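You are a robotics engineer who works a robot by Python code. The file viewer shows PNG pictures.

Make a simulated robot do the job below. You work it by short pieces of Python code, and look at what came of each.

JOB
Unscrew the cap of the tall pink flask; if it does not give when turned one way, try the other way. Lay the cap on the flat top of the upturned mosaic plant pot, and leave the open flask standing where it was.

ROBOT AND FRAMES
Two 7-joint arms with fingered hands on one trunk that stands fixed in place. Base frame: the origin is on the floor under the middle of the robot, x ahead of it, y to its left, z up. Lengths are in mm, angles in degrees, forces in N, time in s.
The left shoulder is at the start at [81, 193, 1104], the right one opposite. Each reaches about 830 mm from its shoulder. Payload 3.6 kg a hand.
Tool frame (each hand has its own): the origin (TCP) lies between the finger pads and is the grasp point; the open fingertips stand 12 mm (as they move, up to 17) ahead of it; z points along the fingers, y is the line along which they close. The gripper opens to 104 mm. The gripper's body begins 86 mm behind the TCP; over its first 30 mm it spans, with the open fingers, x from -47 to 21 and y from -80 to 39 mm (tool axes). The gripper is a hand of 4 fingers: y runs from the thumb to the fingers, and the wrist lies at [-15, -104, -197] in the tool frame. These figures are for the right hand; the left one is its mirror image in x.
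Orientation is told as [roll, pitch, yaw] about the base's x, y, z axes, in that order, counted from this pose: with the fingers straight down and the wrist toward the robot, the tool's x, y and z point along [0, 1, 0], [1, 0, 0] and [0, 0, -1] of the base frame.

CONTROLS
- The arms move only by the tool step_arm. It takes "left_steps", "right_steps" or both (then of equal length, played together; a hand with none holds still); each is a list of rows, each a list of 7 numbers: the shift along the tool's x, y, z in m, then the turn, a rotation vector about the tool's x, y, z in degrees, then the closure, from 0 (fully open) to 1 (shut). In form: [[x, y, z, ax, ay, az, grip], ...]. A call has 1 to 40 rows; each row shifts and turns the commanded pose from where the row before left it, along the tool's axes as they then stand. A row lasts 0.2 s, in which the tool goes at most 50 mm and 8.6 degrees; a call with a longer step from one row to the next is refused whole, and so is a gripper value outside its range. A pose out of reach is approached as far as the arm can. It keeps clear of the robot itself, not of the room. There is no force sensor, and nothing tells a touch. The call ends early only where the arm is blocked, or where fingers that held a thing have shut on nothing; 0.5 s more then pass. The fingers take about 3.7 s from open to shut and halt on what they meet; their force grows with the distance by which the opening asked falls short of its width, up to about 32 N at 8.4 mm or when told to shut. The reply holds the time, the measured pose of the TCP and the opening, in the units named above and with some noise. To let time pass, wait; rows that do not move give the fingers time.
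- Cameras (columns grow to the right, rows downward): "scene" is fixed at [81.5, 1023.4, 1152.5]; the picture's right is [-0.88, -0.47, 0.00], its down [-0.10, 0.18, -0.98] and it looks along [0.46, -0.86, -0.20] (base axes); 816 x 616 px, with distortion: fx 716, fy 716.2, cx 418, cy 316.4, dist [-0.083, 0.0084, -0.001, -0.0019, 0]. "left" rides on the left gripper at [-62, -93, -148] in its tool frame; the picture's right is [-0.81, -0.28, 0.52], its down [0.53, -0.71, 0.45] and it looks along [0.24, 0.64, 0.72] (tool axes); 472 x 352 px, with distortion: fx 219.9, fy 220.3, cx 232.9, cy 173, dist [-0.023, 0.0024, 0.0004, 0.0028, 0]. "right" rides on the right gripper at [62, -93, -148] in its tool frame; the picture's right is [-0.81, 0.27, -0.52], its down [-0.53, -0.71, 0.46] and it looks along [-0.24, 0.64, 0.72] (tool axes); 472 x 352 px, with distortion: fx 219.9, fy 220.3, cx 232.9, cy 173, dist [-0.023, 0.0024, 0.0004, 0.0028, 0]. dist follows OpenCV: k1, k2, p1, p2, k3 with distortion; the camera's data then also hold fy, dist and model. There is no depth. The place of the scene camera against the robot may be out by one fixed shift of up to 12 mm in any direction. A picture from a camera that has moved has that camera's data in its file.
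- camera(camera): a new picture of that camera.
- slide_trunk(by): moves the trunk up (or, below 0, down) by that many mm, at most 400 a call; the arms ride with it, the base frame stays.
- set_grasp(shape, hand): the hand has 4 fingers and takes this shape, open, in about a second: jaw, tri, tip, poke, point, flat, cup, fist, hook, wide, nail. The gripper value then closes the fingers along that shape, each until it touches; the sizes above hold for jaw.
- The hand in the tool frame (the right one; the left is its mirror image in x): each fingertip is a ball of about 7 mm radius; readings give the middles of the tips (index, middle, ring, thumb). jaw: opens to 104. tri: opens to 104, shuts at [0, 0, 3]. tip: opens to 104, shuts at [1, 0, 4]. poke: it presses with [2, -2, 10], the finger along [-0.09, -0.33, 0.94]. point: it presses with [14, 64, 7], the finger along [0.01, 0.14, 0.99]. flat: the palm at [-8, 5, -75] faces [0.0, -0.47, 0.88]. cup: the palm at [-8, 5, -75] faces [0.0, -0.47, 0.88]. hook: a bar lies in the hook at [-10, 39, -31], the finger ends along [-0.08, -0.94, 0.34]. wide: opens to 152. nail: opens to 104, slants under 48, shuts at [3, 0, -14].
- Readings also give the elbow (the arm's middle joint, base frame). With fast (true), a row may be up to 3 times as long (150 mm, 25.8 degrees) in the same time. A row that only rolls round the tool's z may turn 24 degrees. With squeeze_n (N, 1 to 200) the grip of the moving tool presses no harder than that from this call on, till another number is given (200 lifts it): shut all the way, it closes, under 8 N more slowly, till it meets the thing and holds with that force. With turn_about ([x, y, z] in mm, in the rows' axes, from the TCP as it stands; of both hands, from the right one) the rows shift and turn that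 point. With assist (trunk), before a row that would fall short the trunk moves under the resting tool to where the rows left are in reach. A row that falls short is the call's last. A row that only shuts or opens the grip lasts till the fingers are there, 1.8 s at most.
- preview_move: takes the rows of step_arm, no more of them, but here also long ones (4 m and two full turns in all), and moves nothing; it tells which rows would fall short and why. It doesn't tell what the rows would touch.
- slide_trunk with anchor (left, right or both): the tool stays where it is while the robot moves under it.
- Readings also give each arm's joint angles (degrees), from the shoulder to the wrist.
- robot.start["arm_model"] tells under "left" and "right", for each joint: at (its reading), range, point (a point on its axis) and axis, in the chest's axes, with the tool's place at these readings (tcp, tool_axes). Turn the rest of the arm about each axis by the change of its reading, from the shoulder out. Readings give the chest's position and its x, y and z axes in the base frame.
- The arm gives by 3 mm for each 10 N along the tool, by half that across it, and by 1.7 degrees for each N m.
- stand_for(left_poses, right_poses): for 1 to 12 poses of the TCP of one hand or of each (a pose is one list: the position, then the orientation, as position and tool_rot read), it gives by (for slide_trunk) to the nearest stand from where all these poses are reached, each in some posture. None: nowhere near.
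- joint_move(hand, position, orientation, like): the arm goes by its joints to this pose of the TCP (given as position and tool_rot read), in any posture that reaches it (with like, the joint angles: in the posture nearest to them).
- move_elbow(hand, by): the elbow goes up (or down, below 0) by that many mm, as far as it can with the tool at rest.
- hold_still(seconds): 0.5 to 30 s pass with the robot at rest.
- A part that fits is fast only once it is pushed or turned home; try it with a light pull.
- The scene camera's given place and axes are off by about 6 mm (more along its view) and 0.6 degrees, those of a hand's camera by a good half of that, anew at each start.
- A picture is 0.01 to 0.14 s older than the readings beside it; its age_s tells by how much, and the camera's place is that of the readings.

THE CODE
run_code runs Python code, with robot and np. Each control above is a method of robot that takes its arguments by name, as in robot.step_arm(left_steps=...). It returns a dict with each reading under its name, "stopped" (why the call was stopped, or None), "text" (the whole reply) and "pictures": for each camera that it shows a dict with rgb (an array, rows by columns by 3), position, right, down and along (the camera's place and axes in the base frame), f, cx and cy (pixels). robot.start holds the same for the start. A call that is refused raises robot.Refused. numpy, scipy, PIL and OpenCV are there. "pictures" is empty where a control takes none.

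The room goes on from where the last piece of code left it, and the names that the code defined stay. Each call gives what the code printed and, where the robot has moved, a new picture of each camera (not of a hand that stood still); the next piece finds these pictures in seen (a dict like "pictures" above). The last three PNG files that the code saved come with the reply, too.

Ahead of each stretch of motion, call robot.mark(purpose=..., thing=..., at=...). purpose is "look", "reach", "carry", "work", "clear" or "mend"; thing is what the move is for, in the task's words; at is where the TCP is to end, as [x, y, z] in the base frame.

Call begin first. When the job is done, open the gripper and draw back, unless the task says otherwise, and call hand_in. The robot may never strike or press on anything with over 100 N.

Request:
begin()

```text
The code runs in /workdir/runs/start0.
time_s: 0.0
left_position: [265.8, 410.3, 1134.1]
left_tool_rot: [0.0, 0.1, 0.0]
left_gripper_width: 103.7
left_shape: jaw
left_fingertips: [[-5.3, 56.9, 3.2], [11.9, 59.0, 4.3], [27.9, 59.6, 0.1], [0.5, -58.8, 1.9]]
left_joint angles: [-12.7, 76.8, 111.6, 123.7, 105.7, -115.2, 23.7]
left_elbow: [41.4, 501.5, 1079.9]
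right_position: [497.4, 66.2, 1144.5]
right_tool_rot: [-0.1, 0.0, 0.0]
right_gripper_width: 103.8
right_shape: jaw
right_fingertips: [[6.1, 58.3, 3.0], [-10.5, 58.7, 3.9], [-27.9, 59.3, -0.2], [-0.1, -58.9, 1.8]]
right_joint angles: [149.7, 10.6, -77.6, 91.4, -99.5, 100.7, -101.1]
right_elbow: [352.5, -222.7, 1252.4]
trunk travel left (down, up): [-336.0, 200.0]
chest position: [64.4, 0.1, 1116.1]
chest axes: [[0.8444, 0.0, -0.5357], [0.0, 1.0, 0.0], [0.5357, 0.0, 0.8444]]
at 0 s; pictures: scene, right, left
```

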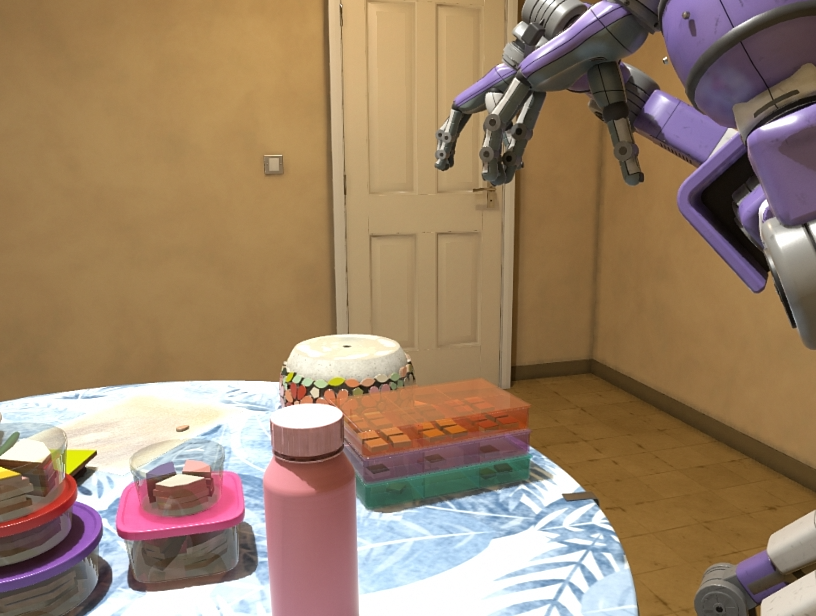

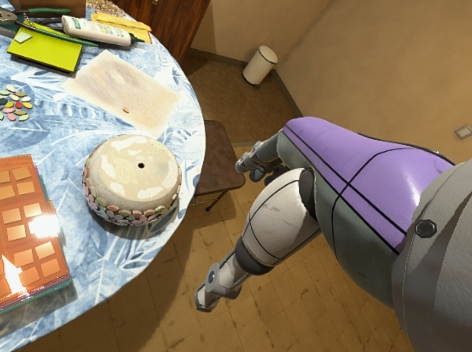

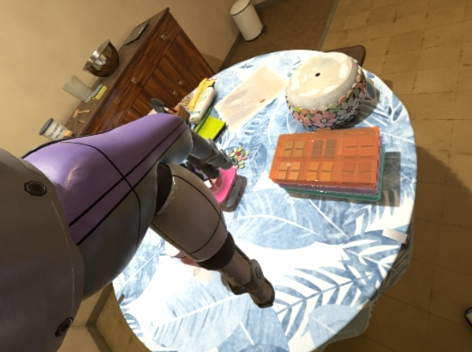

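```python
import cv2, json
from PIL import Image
S=robot.start
print(S.keys())
for k,p in S['pictures'].items():
    print(k,{a:(np.round(b,4).tolist() if a!='rgb' and not isinstance(b,str) else (b if isinstance(b,str) else b.shape)) for a,b in p.items()})
print(json.dumps(S['arm_model'],default=lambda o:np.asarray(o).tolist()))
P0=S['pictures']
def up(p,name,s=3,box=None):
    im=Image.fromarray(p['rgb'])
    if box: im=im.crop(box)
    im.resize((int(im.width*s),int(im.height*s)),Image.LANCZOS).save(name)
up(P0['scene'],'a.png',2); up(P0['left'],'b.png',3); up(P0['right'],'c.png',3)
```

```text
dict_keys(['stopped', 'text', 'time_s', 'left_position', 'left_tool_rot', 'left_gripper_width', 'left_shape', 'left_fingertips', 'left_joint angles', 'left_elbow', 'right_position', 'right_tool_rot', 'right_gripper_width', 'right_shape', 'right_fingertips', 'right_joint angles', 'right_elbow', 'trunk travel left (down, up)', 'chest position', 'chest axes', 'pictures', 'arm_model'])
scene {'position': [81.5, 1023.4, 1152.5], 'right': [-0.8828, -0.4698, 0.0], 'down': [-0.095, 0.1786, -0.9793], 'along': [0.4601, -0.8645, -0.2023], 'f': 716.0, 'cx': 418.0, 'cy': 316.4, 'fy': 716.2, 'dist': [-0.083, 0.0084, -0.001, -0.0019, 0.0], 'model': 'radial', 'age_s': 0.063, 'rgb': (616, 816, 3)}
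right {'position': [405.9, 129.7, 1292.2], 'right': [0.2748, -0.811, 0.5167], 'down': [-0.7131, -0.5323, -0.4563], 'along': [0.645, -0.2431, -0.7245], 'f': 219.9, 'cx': 232.9, 'cy': 173.0, 'fy': 220.3, 'dist': [-0.023, 0.0024, 0.0004, 0.0028, 0.0], 'model': 'radial', 'age_s': 0.03, 'rgb': (352, 472, 3)}
left {'position': [172.1, 348.7, 1282.0], 'right': [-0.2745, -0.8103, -0.5179], 'down': [-0.7144, 0.5323, -0.4541], 'along': [0.6436, 0.2453, -0.725], 'f': 219.9, 'cx': 232.9, 'cy': 173.0, 'fy': 220.3, 'dist': [-0.023, 0.0024, 0.0004, 0.0028, 0.0], 'model': 'radial', 'age_s': 0.015, 'rgb': (352, 472, 3)}
{"left": {"at": [-12.67, 76.82, 111.62, 123.7, 105.7, -115.17, 23.66], "range": [[-66.0, 170.0], [-23.0, 147.0], [-147.0, 147.0], [2.0, 144.0], [-164.0, 164.0], [-115.0, 115.0], [-172.0, 172.0]], "point": [[20.0, 124.6, 0.0], [20.0, 192.6, 0.0], [15.3, 283.7, -20.8], [-0.3, 502.6, -41.3], [-13.9, 496.1, 54.2], [-34.7, 424.8, 235.4], [16.8, 424.9, 216.0]], "axis": [[0.0, -1.0, 0.0], [0.9756, 0.0, -0.2194], [0.05, -0.9737, 0.2225], [0.9857, 0.084, 0.146], [0.106, 0.3639, -0.9254], [-0.1408, -0.9157, -0.3763], [-0.936, -0.0007, 0.352]], "slides": [false, false, false, false, false, false, false], "tcp": [159.2, 410.0, 124.8], "tool_axes": [[-0.0005, 1.0, 0.0006], [0.8444, 0.0001, 0.5357], [0.5357, 0.0008, -0.8444]]}, "right": {"at": [149.66, 10.6, -77.6, 91.42, -99.48, 100.67, -101.1], "range": [[-66.0, 170.0], [-23.0, 147.0], [-147.0, 147.0], [2.0, 144.0], [-164.0, 164.0], [-115.0, 115.0], [-172.0, 172.0]], "point": [[20.0, -124.6, 0.0], [20.0, -192.6, 0.0], [66.5, -209.8, 79.4], [172.2, -222.0, 272.4], [176.7, -137.8, 319.6], [155.8, 51.0, 367.1], [207.3, 51.0, 347.7]], "axis": [[0.0, -1.0, 0.0], [0.863, 0.0, -0.5051], [0.4965, -0.184, 0.8483], [-0.8629, -0.211, 0.4593], [-0.1068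, 0.9643, 0.2424], [-0.3452, 0.1927, -0.9185], [0.9361, 0.0001, -0.3518]], "slides": [false, false, false, false, false, false, false], "tcp": [349.7, 66.0, 256.5], "tool_axes": [[0.0, 1.0, 0.0001], [0.8443, 0.0, 0.5359], [0.5359, 0.0001, -0.8443]]}}
at 0 s; pictures: a.png, b.png, c.png
```

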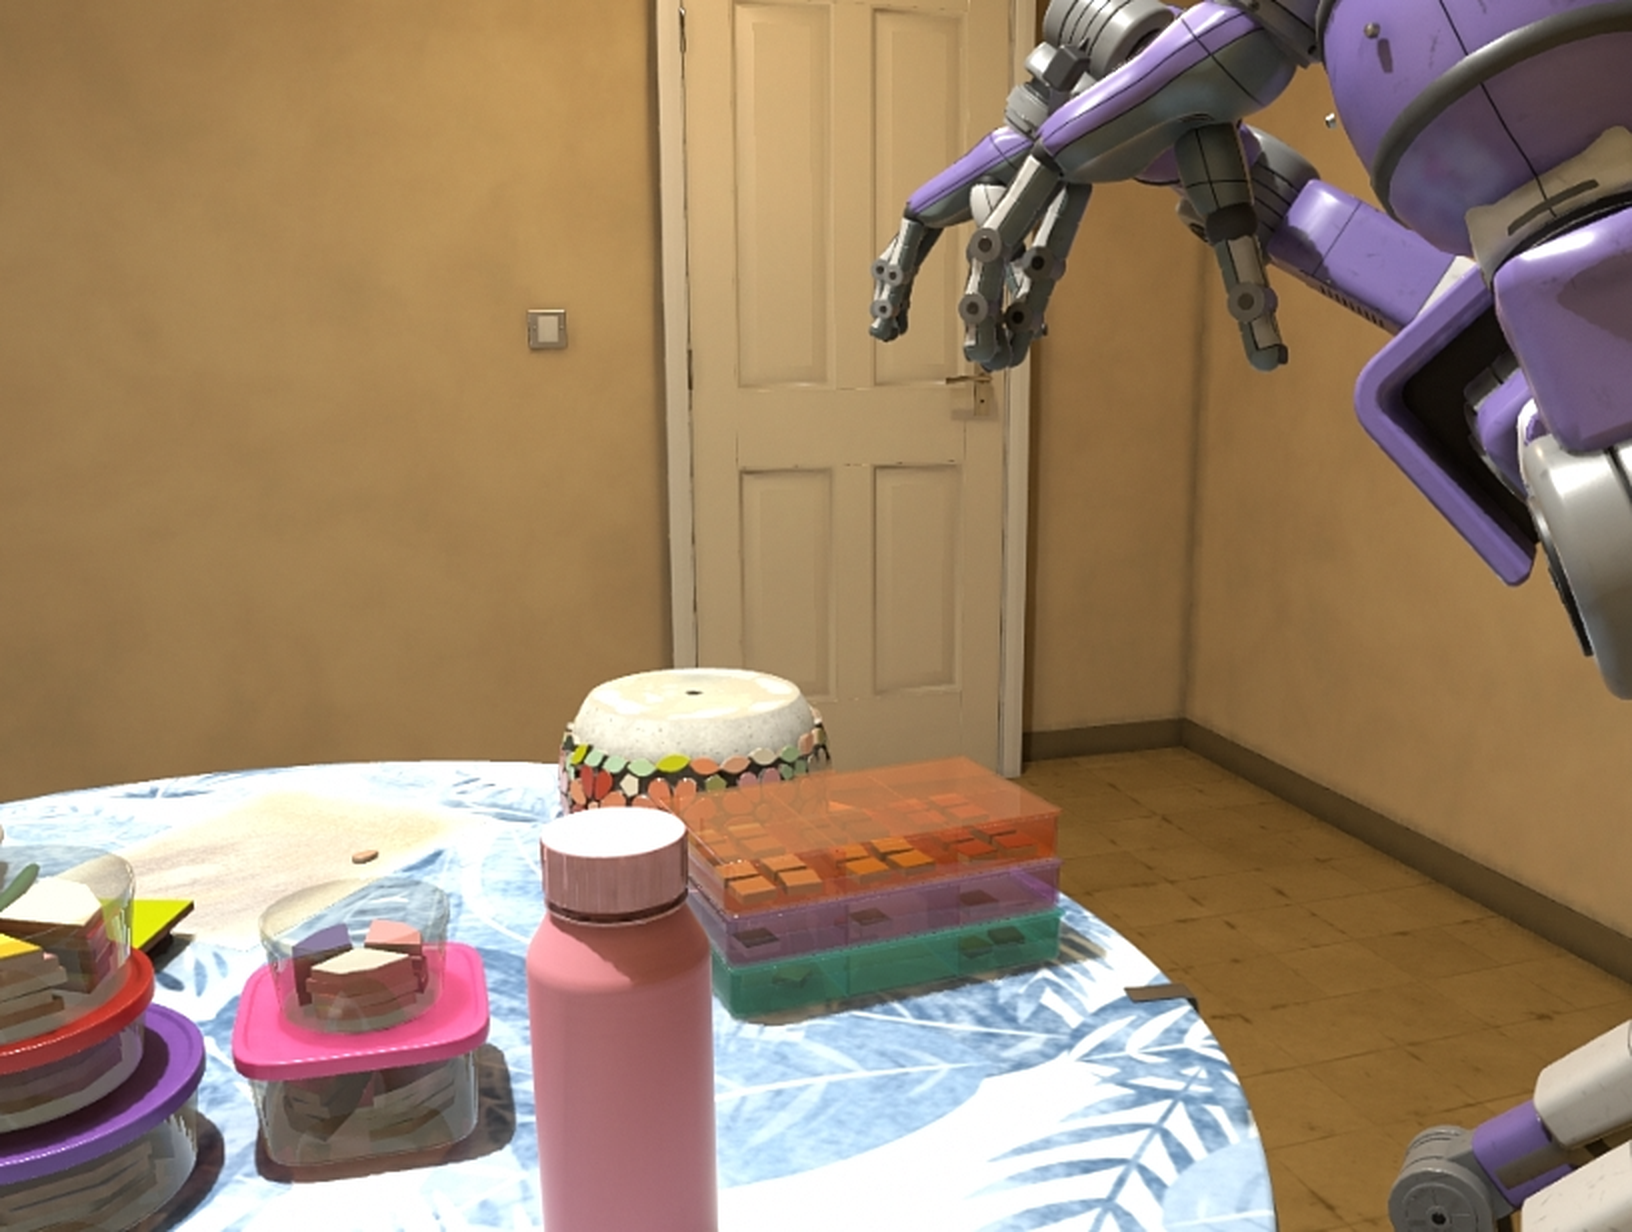

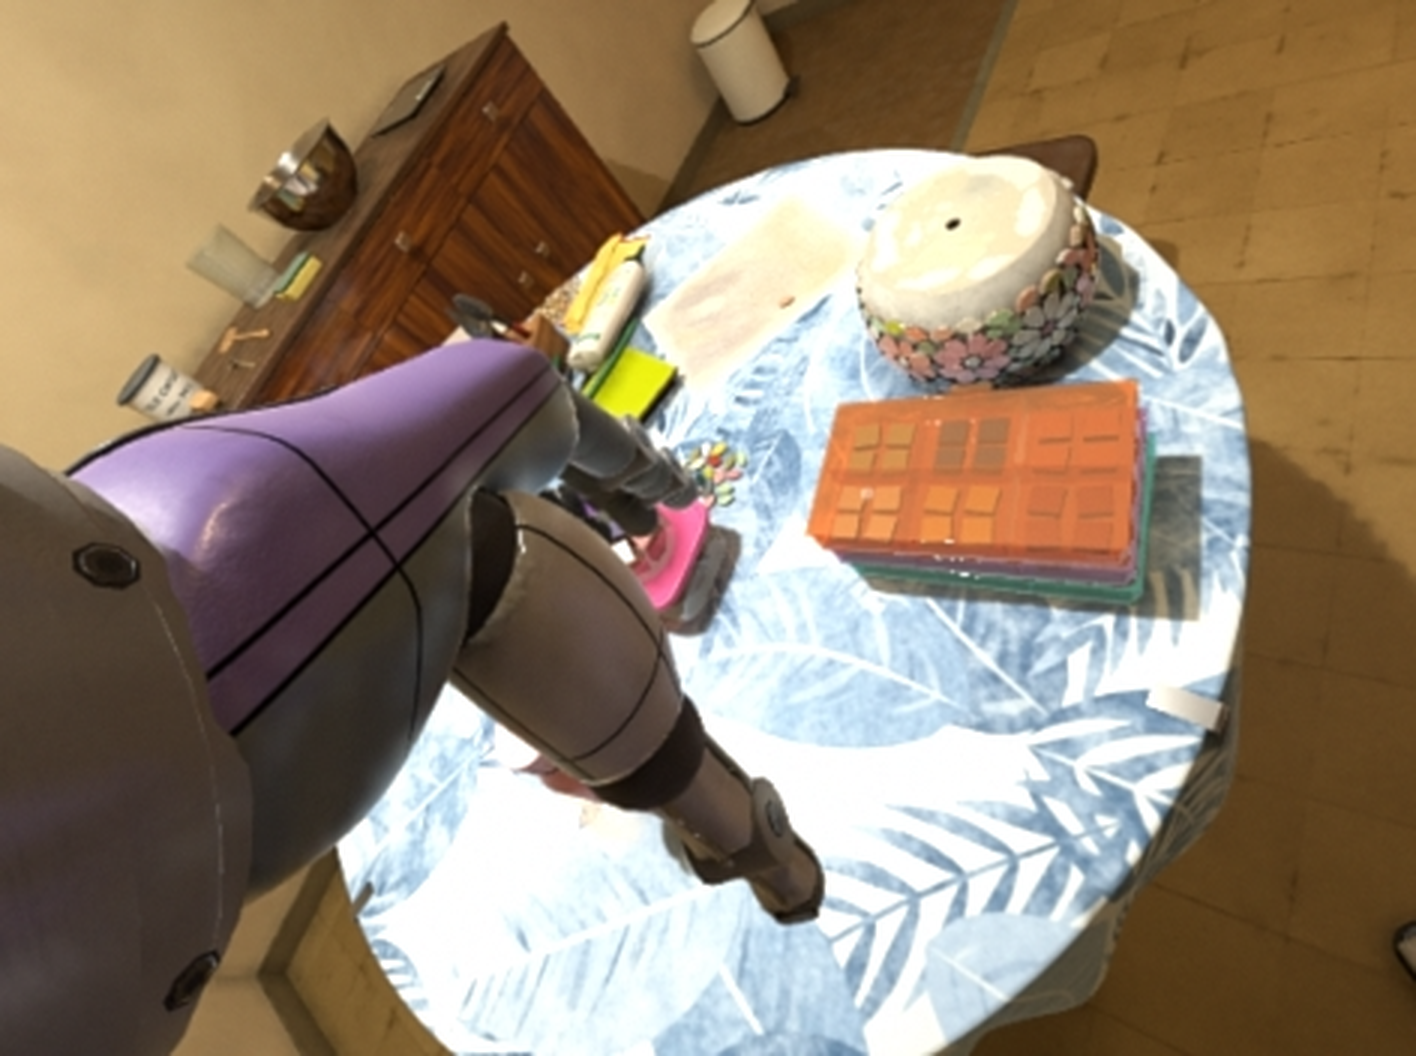

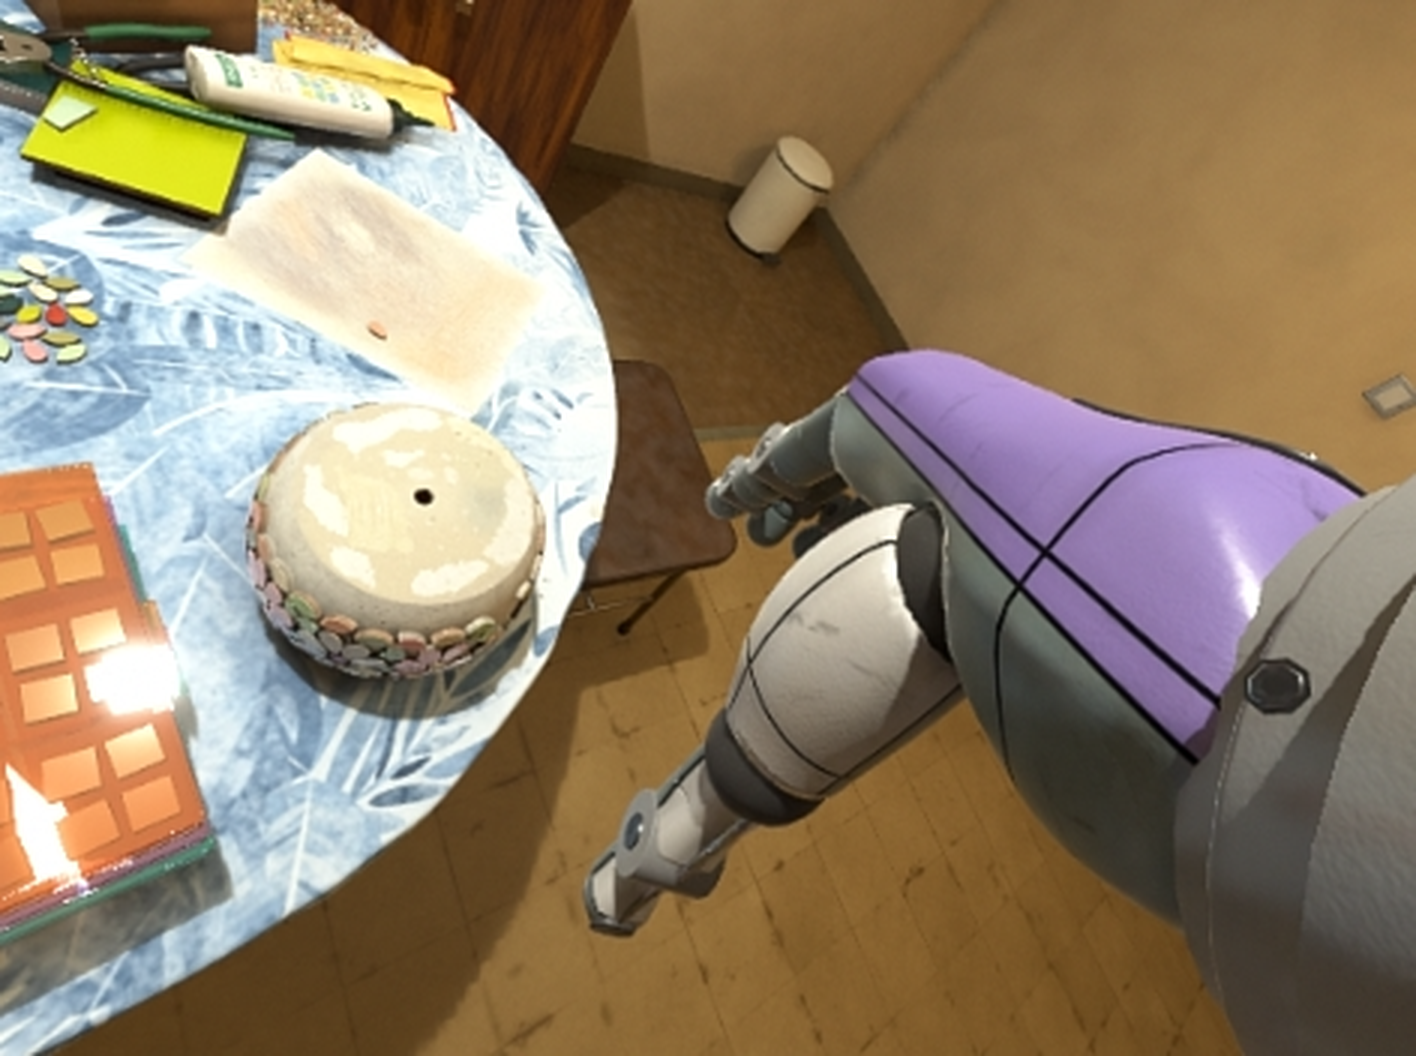

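```python
from scipy.spatial.transform import Rotation as Rot
from scipy.optimize import least_squares
np.set_printoptions(precision=2,suppress=True,linewidth=160)
def K(p): return np.array([[p['f'],0,p['cx']],[0,p['fy'],p['cy']],[0,0,1.]])
def CR(p): return np.array([p['right'],p['down'],p['along']],float).T
def ray(p,uv):
    n=cv2.undistortPoints(np.array([[uv]],float),K(p),np.array(p['dist'],float))[0,0]
    d=CR(p)@np.array([n[0],n[1],1]); return np.array(p['position'],float),d/np.linalg.norm(d)
def proj(p,X):
    X=np.atleast_2d(np.array(X,float)); c=(X-np.array(p['position']))@CR(p)
    return cv2.projectPoints(c,np.zeros(3),np.zeros(3),K(p),np.array(p['dist'],float))[0][:,0]
def tri(obs):
    A=np.zeros((3,3));b=np.zeros(3)
    for p,uv in obs:
        o,d=ray(p,uv);M=np.eye(3)-np.outer(d,d);A+=M;b+=M@o
    X=np.linalg.solve(A,b)
    return X,[np.round(proj(p,X)[0]-uv,1) for p,uv in obs]
def onz(p,uv,z):
    o,d=ray(p,uv);return o+d*(z-o[2])/d[2]
s,l,r=P0['scene'],P0['left'],P0['right']
print('hole',tri([(s,(346.7,345.8)),(l,(317.5,74.2)),(r,(140.8,165.2))]))
print('tile',tri([(s,(182,428)),(l,(262,100.2)),(r,(125.5,109.7))]))
print('box corner',tri([(s,(530,405.5)),(l,(377.5,187))]))
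print('box corner',tri([(s,(482.5,379)),(l,(378.5,127)),(r,(69,274))]))
print('clip',tri([(s,(564,497)),(l,(384,231))]))
print('green',tri([(s,(96,450)),(l,(226,122.5)),(r,(73.5,71.5))]))
for z in (940,960,980,1000,1020):
    a=onz(s,(270.5,418),z);b=onz(s,(343,414),z);c=onz(s,(306.7,416),z)
    print(z,c,np.linalg.norm(a-b),proj(l,c))
up(s,'a.png',5,(230,380,400,616)); up(l,'b.png',10,(140,220,240,300))
```

```text
hole (array([642.65, 181.46, 896.1 ]), [array([2.5, 3.3]), array([-1.2, -2.2]), array([-0.7, -0.2])])
tile (array([840.55, 319.61, 779.37]), [array([2.9, 3.3]), array([-1.1, -1.1]), array([-0. , -0.4])])
box corner (array([333.41, 255.56, 878.59]), [array([6. , 2.4]), array([-3.7, -3.2])])
box corner (array([435.36, 172.75, 873.1 ]), [array([0.8, 3.3]), array([ 0.4, -3.6]), array([-3.3,  0.8])])
clip (array([284.9 , 277.41, 784.1 ]), [array([2.8, 0.8]), array([-1.5, -1.4])])
green (array([837.16, 469.37, 797.46]), [array([3.4, 4.7]), array([-1. , -1.4]), array([-0.4, -0.7])])
940 [447.88 543.   940.  ] 63.178263288557616 [[206.91 201.7 ]]
960 [413.39 588.21 960.  ] 57.232073802575606 [[187.13 222.74]]
980 [378.91 633.43 980.  ] 51.28588431659378 [[165.13 246.17]]
1000 [ 344.43  678.64 1000.  ] 45.339694830611954 [[140.57 272.35]]
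1020 [ 309.95  723.86 1020.  ] 39.39350534463005 [[113.08 301.72]]
at 0 s; pictures: a.png, b.png
```

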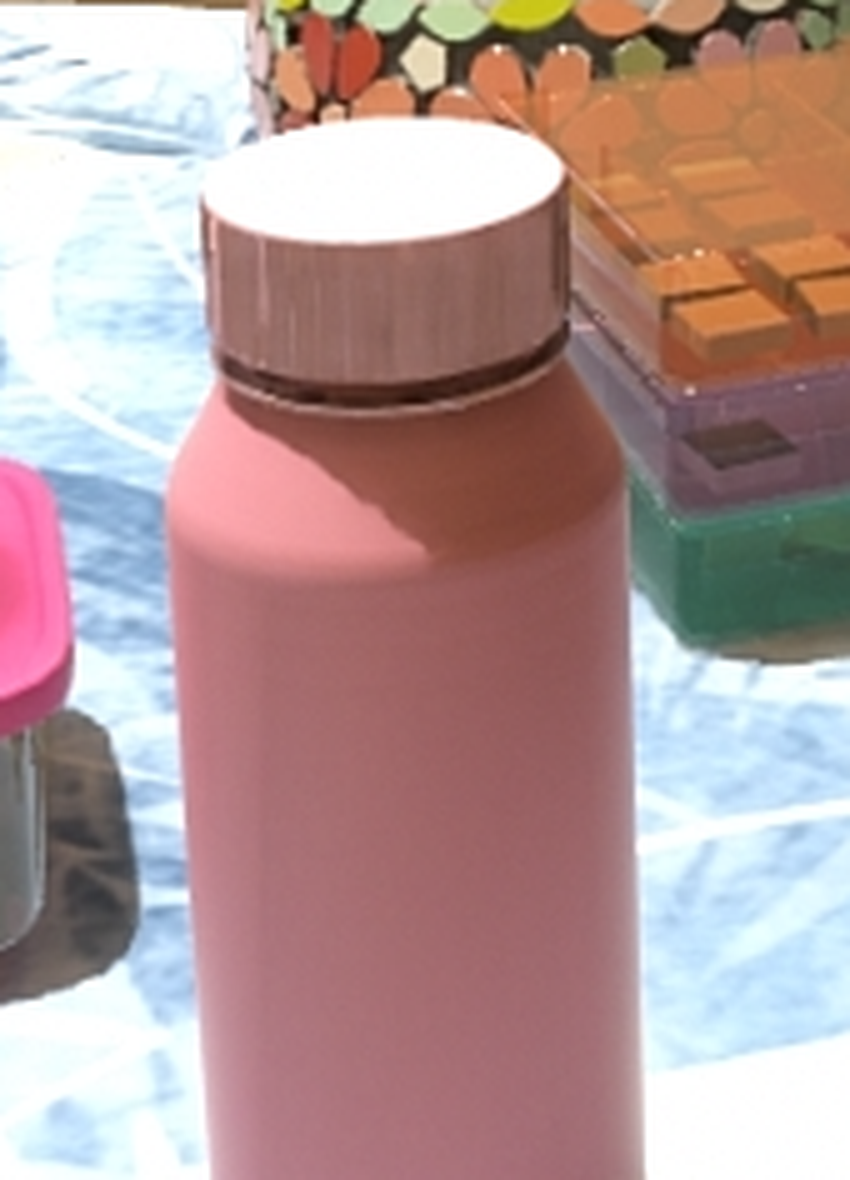

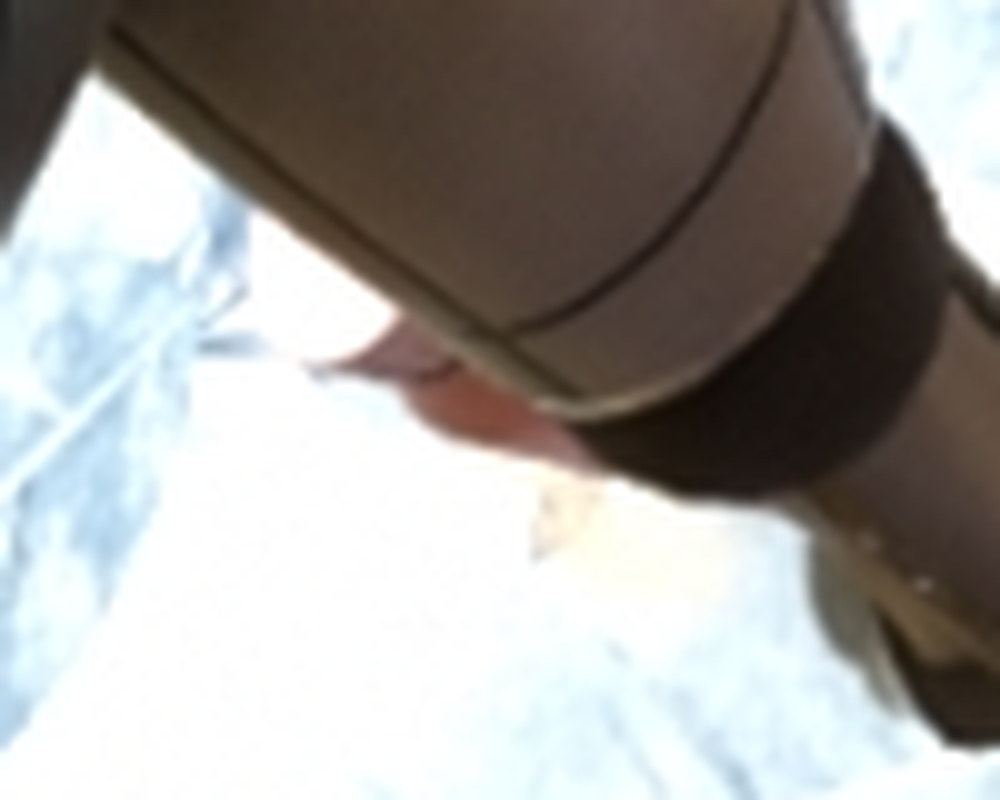

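```python
R0=np.array([[0,1,0],[1,0,0],[0,0,-1.]]).T
def rpy2R(e): return Rot.from_euler('xyz',e,degrees=True).as_matrix()@R0
def R2rpy(R): return Rot.from_matrix(R@R0.T).as_euler('xyz',degrees=True)
def Rz(a): return Rot.from_euler('z',a,degrees=True).as_matrix()
AM=S['arm_model']
def rv(v): return cv2.Rodrigues(np.array(v,float))[0]
def fk(h,q,ch=None,full=False):
    ch=ch or CH
    m=AM[h];R=np.eye(3);t=np.zeros(3);pts=[]
    for i in range(7):
        a=np.array(m['axis'][i]);a=a/np.linalg.norm(a);p=np.array(m['point'][i])
        pts.append(R@p+t)
        Ri=rv(a*np.radians(q[i]-m['at'][i]))
        t=t+R@(p-Ri@p);R=R@Ri
    C=np.array(ch[1]).T;c=np.array(ch[0])
    P=C@(R@np.array(m['tcp'])+t)+c;RR=C@R@np.array(m['tool_axes']).T
    if full: return P,RR,np.array([C@p+c for p in pts])
    return P,RR
CH=(S['chest position'],S['chest axes'])
for h in('left','right'):
    P,RR,pts=fk(h,S[h+'_joint angles'],full=True);print(P,R2rpy(RR));print(pts);print((pts-P)@RR)
def sideL(az,tilt=0):
    z=np.array([np.cos(np.radians(az))*np.cos(np.radians(tilt)),np.sin(np.radians(az))*np.cos(np.radians(tilt)),-np.sin(np.radians(tilt))])
    y=np.array([-np.sin(np.radians(az)),np.cos(np.radians(az)),0]);return np.array([np.cross(y,z),y,z]).T
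for yaw in (0,30,60,90,120):
    o=robot.stand_for(right_poses=[[390,618,965,0,0,yaw]]);print(yaw,o['text'][:300])
for az in (30,50,70,90):
    R=sideL(az)@np.diag([-1,-1,1])
    o=robot.stand_for(right_poses=[[390,618,890]+list(R2rpy(R))]);print('side',az,o['text'][:300])
```

```text
[ 265.58  410.17 1135.93] [0.01 0.08 0.06]
[[  81.29  124.7  1105.39]
 [  81.29  192.7  1105.39]
 [  66.15  283.79 1090.33]
 [  41.94  502.69 1081.33]
 [  81.69  496.22 1169.22]
 [ 161.36  424.98 1333.32]
 [ 194.39  425.09 1289.31]]
[[-285.29 -184.53   30.72]
 [-217.29 -184.46   30.73]
 [-126.19 -199.5    45.84]
 [  92.73 -223.48   54.92]
 [  86.24 -183.85  -33.03]
 [  14.96 -104.48 -197.25]
 [  15.03  -71.38 -153.28]]
[ 497.2    65.95 1145.7 ] [-0.01 -0.06 -0.04]
[[  81.29 -124.5  1105.39]
 [  81.29 -192.5  1105.39]
 [ 163.06 -209.7  1147.58]
 [ 355.63 -221.9  1254.06]
 [ 384.71 -137.71 1291.54]
 [ 392.53   51.07 1342.88]
 [ 425.67   51.04 1298.94]]
[[-190.76 -415.82   39.89]
 [-258.76 -415.77   39.91]
 [-275.9  -333.95   -2.2 ]
 [-287.98 -141.25 -108.47]
 [-203.78 -112.18 -145.93]
 [ -14.99 -104.44 -197.29]
 [ -14.99  -71.35 -153.31]]
0 by: None
30 by: None
60 by: None
90 by: None
120 by: None
side 30 by: None
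side 50 by: None
side 70 by: None
side 90 by: None
at 0 s; pictures: scene
```

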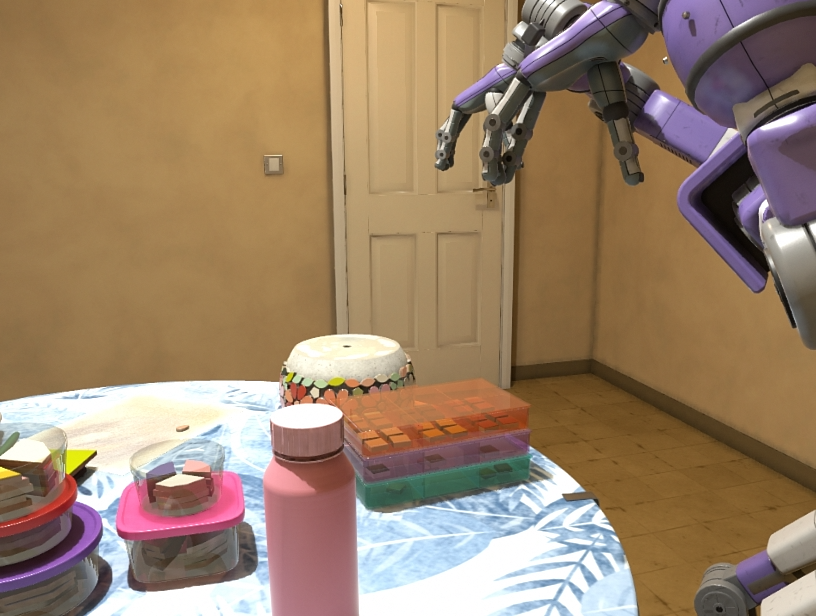

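```python
def pose(o,h): return np.array(o[h+'_position'],float),rpy2R(o[h+'_tool_rot'])
def tips(o,h):
    P,R=pose(o,h);return np.array(o[h+'_fingertips'])@R.T+P
def draw(p,name,s=3,box=None,pts=(),lines=()):
    im=Image.fromarray(p['rgb']);box=box or (0,0,im.width,im.height)
    im=im.crop(box);a=np.array(im.resize((int(im.width*s),int(im.height*s)),Image.BICUBIC))
    f=lambda uv:(np.array(uv)+0.5-np.array(box[:2]))*s-0.5
    for X in pts:
        u=f(proj(p,X)[0]);cv2.circle(a,(int(u[0]),int(u[1])),3,(255,0,0),-1)
    for L in lines:
        u=f(proj(p,L));cv2.polylines(a,[np.round(u*16).astype(np.int32)],False,(0,200,0),1,cv2.LINE_AA,4)
    Image.fromarray(a).save(name)
draw(s,'a.png',5,(420,90,670,200),pts=list(tips(S,'left'))+list(tips(S,'right')))
def ortho(p,z,name,x0=100,x1=1100,y0=-100,y1=1100):
    xs=np.arange(x1,x0,-1.);ys=np.arange(y1,y0,-1.)
    X,Y=np.meshgrid(xs,ys,indexing='ij');Q=np.stack([X,Y,X*0+z],-1).reshape(-1,3)
    c=(Q-np.array(p['position']))@CR(p);x=c[:,0]/c[:,2];y=c[:,1]/c[:,2];r2=x*x+y*y;k1,k2,p1,p2,_=p['dist']
    g=1+k1*r2+k2*r2*r2;u=p['f']*(x*g+2*p1*x*y+p2*(r2+2*x*x))+p['cx'];v=p['fy']*(y*g+p1*(r2+2*y*y)+2*p2*x*y)+p['cy']
    u[c[:,2]<=0]=-9
    a=cv2.remap(p['rgb'],u.reshape(X.shape).astype('f'),v.reshape(X.shape).astype('f'),cv2.INTER_CUBIC)
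    for x in range(x0,x1,100): cv2.line(a,(0,x1-x),(a.shape[1],x1-x),(255,0,0),1);cv2.putText(a,str(x),(2,x1-x-2),0,.5,(255,0,0))
    for y in range(y0,y1,100): cv2.line(a,(y1-y,0),(y1-y,a.shape[0]),(255,0,0),1);cv2.putText(a,str(y),(y1-y+2,12),0,.5,(255,0,0))
    Image.fromarray(a).save(name)
ortho(l,778,'b.png');ortho(s,778,'c.png')
```

```text
at 0 s; pictures: a.png, b.png, c.png
```

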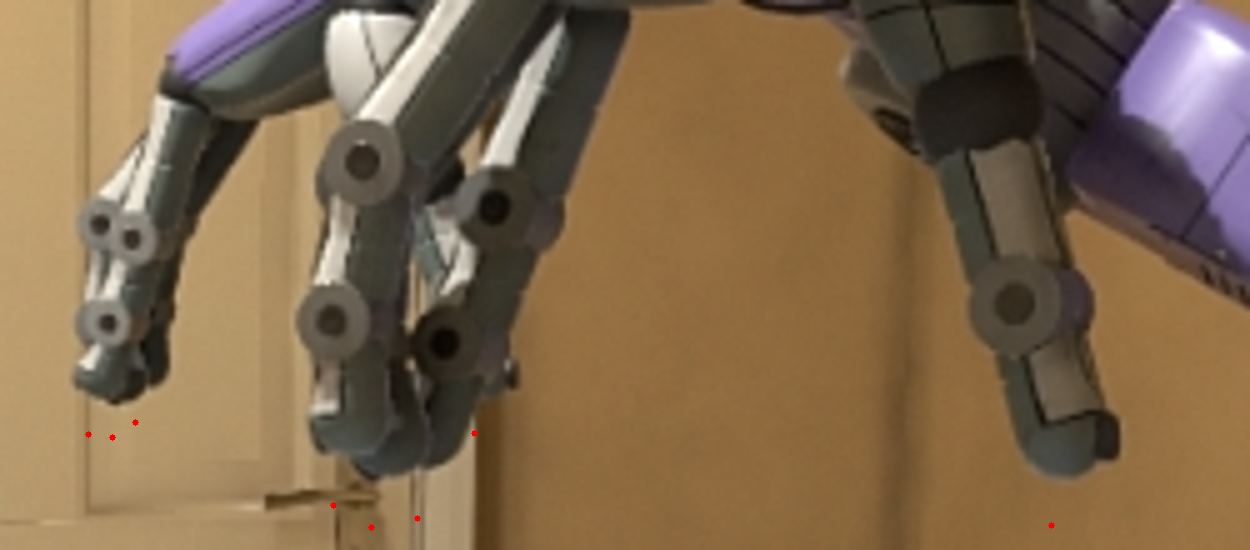

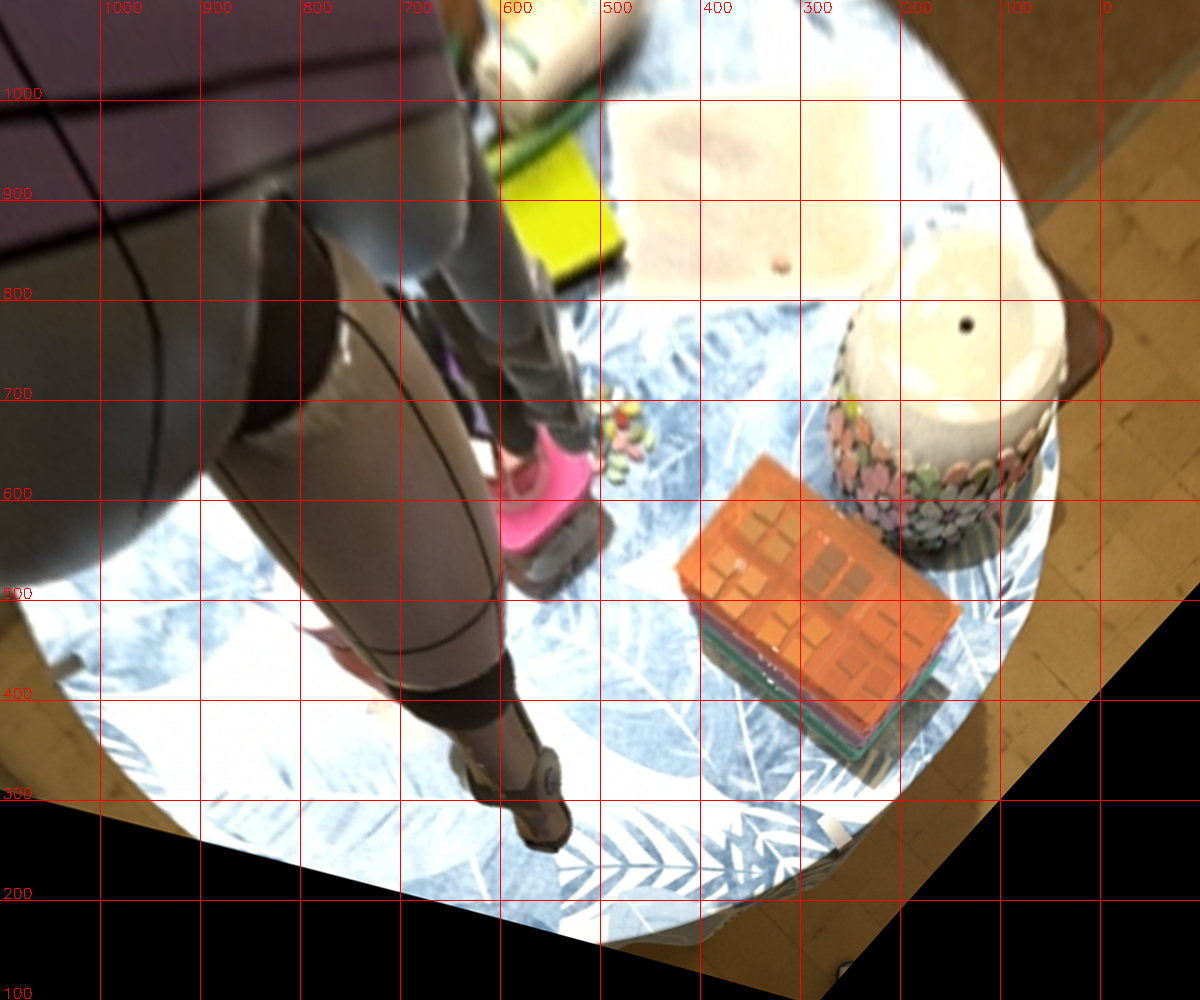

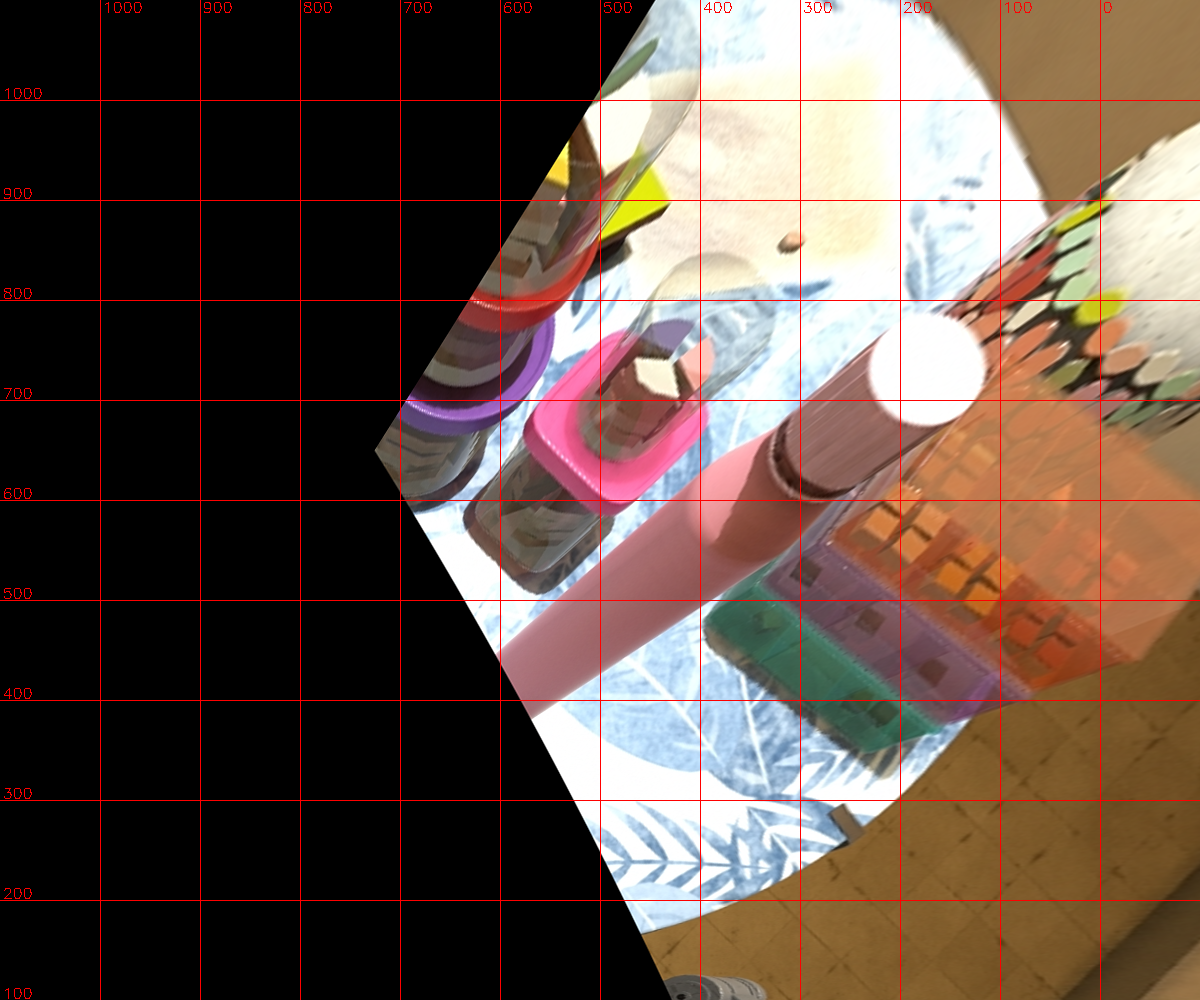

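```python
def adj(p,d):
    q=dict(p);C=CR(p);q['position']=np.array(p['position'])+C@d[:3];C2=C@rv(np.radians(d[3:6]))
    q['right'],q['down'],q['along']=C2.T;return q
known=[(s,tips(S,'left')[3],(632,177.4)),(s,tips(S,'left')[2],(489.2,173.4)),(s,tips(S,'left')[1],(497.2,177.6)),(s,tips(S,'right')[1],(443.6,165.6))]
LM=[[('s',s,(346.7,345.8)),('l',l,(317.3,74.0)),('r',r,(140.7,165.0))],
[('s',s,(182,428)),('l',l,(262,100.2)),('r',r,(125.5,109.7))],
[('s',s,(530,405.5)),('l',l,(377.5,185))],
[('s',s,(482.5,379)),('l',l,(378.5,126.5))],
[('s',s,(562.5,494)),('l',l,(385.5,226.5))],
[('s',s,(96,450)),('l',l,(225.7,122.3)),('r',r,(73.3,71.5))]]
def res(x):
    D={'s':x[:6],'l':x[6:12],'r':x[12:18]};X=x[18:].reshape(-1,3);o=[]
    o+=list(D['s']/[8,8,9,.5,.5,.5])+list(D['l']/[2.5,2.5,3,.3,.3,.3])+list(D['r']/[2.5,2.5,3,.3,.3,.3])
    for p,Y,uv in known:o+=list((proj(adj(p,D['s']),Y)[0]-uv)/1.5)
    for Y,L in zip(X,LM):
        for c,p,uv in L:o+=list((proj(adj(p,D[c]),Y)[0]-uv)/0.8)
    return np.array(o)
x0=np.r_[np.zeros(18),np.concatenate([tri([(p,uv) for c,p,uv in L])[0] for L in LM])]
f=least_squares(res,x0);print(f.x[:18].reshape(3,6));print(f.x[18:].reshape(-1,3));print(f.fun)
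DD={'scene':f.x[:6],'left':f.x[6:12],'right':f.x[12:18]}
sa,la,ra=adj(s,DD['scene']),adj(l,DD['left']),adj(r,DD['right'])
def circ(c,rad,n=60):
    t=np.linspace(0,2*np.pi,n);return np.array(c)+np.c_[rad*np.cos(t),rad*np.sin(t),0*t]
Ls=[]
for z in (955,960,965,970):
    a=onz(sa,(270,418),z);b=onz(sa,(343.3,413),z);c=onz(sa,(306.6,415.3),z)
    print(z,c,np.linalg.norm(a-b),proj(la,c));Ls.append(circ(c,np.linalg.norm(a-b)/2))
draw(la,'a.png',12,(140,210,220,280),lines=Ls)
draw(sa,'b.png',6,(250,390,370,500),lines=Ls[:1])
```

```text
[[-2.81 12.54 -3.64 -0.27 -0.    0.06]
 [-1.4  -1.4   3.44 -0.08 -0.13  0.04]
 [ 0.37  0.29  0.23 -0.05  0.07  0.01]]
[[651.65 181.2  882.08]
 [851.56 322.09 764.76]
 [342.64 250.57 859.82]
 [438.59 175.71 860.31]
 [294.26 269.54 764.5 ]
 [846.64 474.31 785.44]]
[-0.35  1.57 -0.4  -0.54 -0.01  0.12 -0.56 -0.56  1.15 -0.25 -0.43  0.13  0.15  0.12  0.08 -0.16  0.23  0.05 -0.11 -0.34 -0.09  0.2  -0.5   0.46  0.08  0.04
 -0.2  -0.19  0.3   0.28 -0.01  0.05 -0.08 -0.16 -0.04  0.4   0.14  0.18  1.75  0.71 -1.66 -2.   -0.68 -0.38  0.74  0.81 -0.49 -0.14  0.45  0.6   0.01  0.02
  0.14  0.04  0.01 -0.13]
955 [398.41 614.57 955.  ] 55.390068813876965 [[180.97 236.72]]
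960 [389.88 625.74 960.  ] 53.90071173236309 [[175.63 242.48]]
965 [381.35 636.92 965.  ] 52.41135465084921 [[170.15 248.41]]
970 [372.82 648.09 970.  ] 50.92199756933516 [[164.52 254.49]]
at 0 s; pictures: a.png, b.png
```

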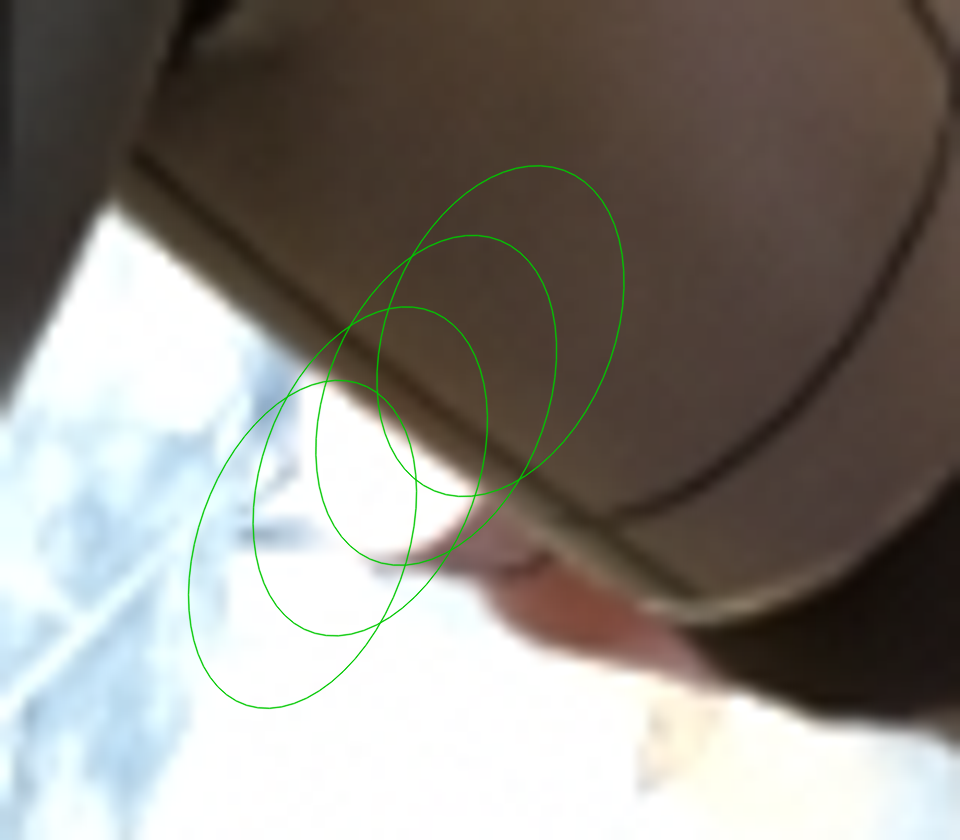

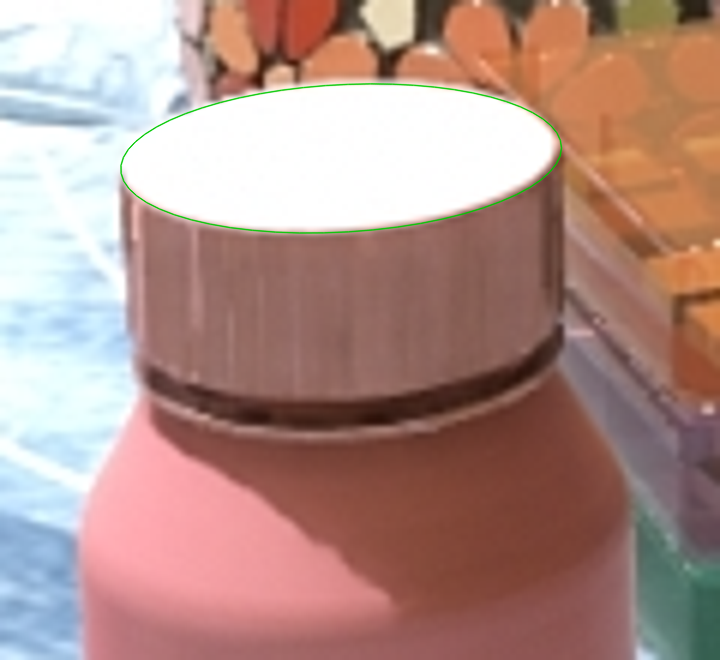

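```python
from scipy.spatial.transform import Slerp
def rows_from(P,R,path):
    out=[]
    for Q,Rq,g in path:
        d=R.T@(np.array(Q)-P)/1000;w=Rot.from_matrix(R.T@Rq).as_rotvec(degrees=True)
        out.append([*map(float,d),*map(float,w),float(g)]);P,R=np.array(Q,float),Rq
    return out
def lin(P,R,Q,Rq,g,n):
    sl=Slerp([0,1],Rot.from_matrix([R,Rq]))
    return [(np.array(P)+(np.array(Q)-np.array(P))*t,sl(t).as_matrix(),g) for t in np.arange(1,n+1)/n]
FL=np.array([387.,629.,0])
PL,RL=pose(S,'left');PR,RR=pose(S,'right')
for az in (-30,-15,0,15,30,45):
  for tilt in (0,):
    Rg=sideL(az,tilt);G=FL+[0,0,860]+Rg[:,2]*8;pre=G-Rg[:,2]*90+[0,0,20]
    path=lin(PL,RL,pre,Rg,0,16)+lin(pre,Rg,G,Rg,0,3)
    o=robot.preview_move(left_steps=rows_from(PL,RL,path));print(az,tilt,o['text'])
print(o.keys())
```

```text
-30 0 every row is in reach
left fingertips at the last pose, as now bent (base frame): [[426.0, 674.0, 868.0], [427.0, 674.0, 851.0], [424.0, 677.0, 834.0], [366.0, 573.0, 861.0]]
-15 0 every row is in reach
left fingertips at the last pose, as now bent (base frame): [[413.0, 682.0, 867.0], [414.0, 683.0, 850.0], [411.0, 685.0, 833.0], [382.0, 569.0, 861.0]]
0 0 every row is in reach
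left fingertips at the last pose, as now bent (base frame): [[398.0, 687.0, 867.0], [399.0, 688.0, 850.0], [395.0, 689.0, 833.0], [397.0, 570.0, 861.0]]
15 0 every row is in reach
left fingertips at the last pose, as now bent (base frame): [[383.0, 688.0, 868.0], [384.0, 689.0, 851.0], [379.0, 689.0, 834.0], [412.0, 575.0, 862.0]]
30 0 every row is in reach
left fingertips at the last pose, as now bent (base frame): [[367.0, 685.0, 867.0], [368.0, 686.0, 850.0], [364.0, 685.0, 833.0], [425.0, 583.0, 861.0]]
45 0 left hand would fall short: row 6, 7, 8, 9, 10, 11, 12, 13, 14, 15, 16 (row 6: joint 4 at its end (1 is at the shoulder); short by 14.0 mm and 8.0 degrees; another posture of the arm reaches the last pose; with assist the robot looks for a place from which the rows are in reach)
left fingertips at the last pose, as now bent (base frame): [[354.0, 678.0, 867.0], [354.0, 679.0, 850.0], [350.0, 677.0, 833.0], [436.0, 594.0, 862.0]]
dict_keys(['stopped', 'text', 'left hand would fall short', 'left fingertips at the last pose, as now bent (base frame)', 'pictures'])
at 0 s; pictures: scene
```

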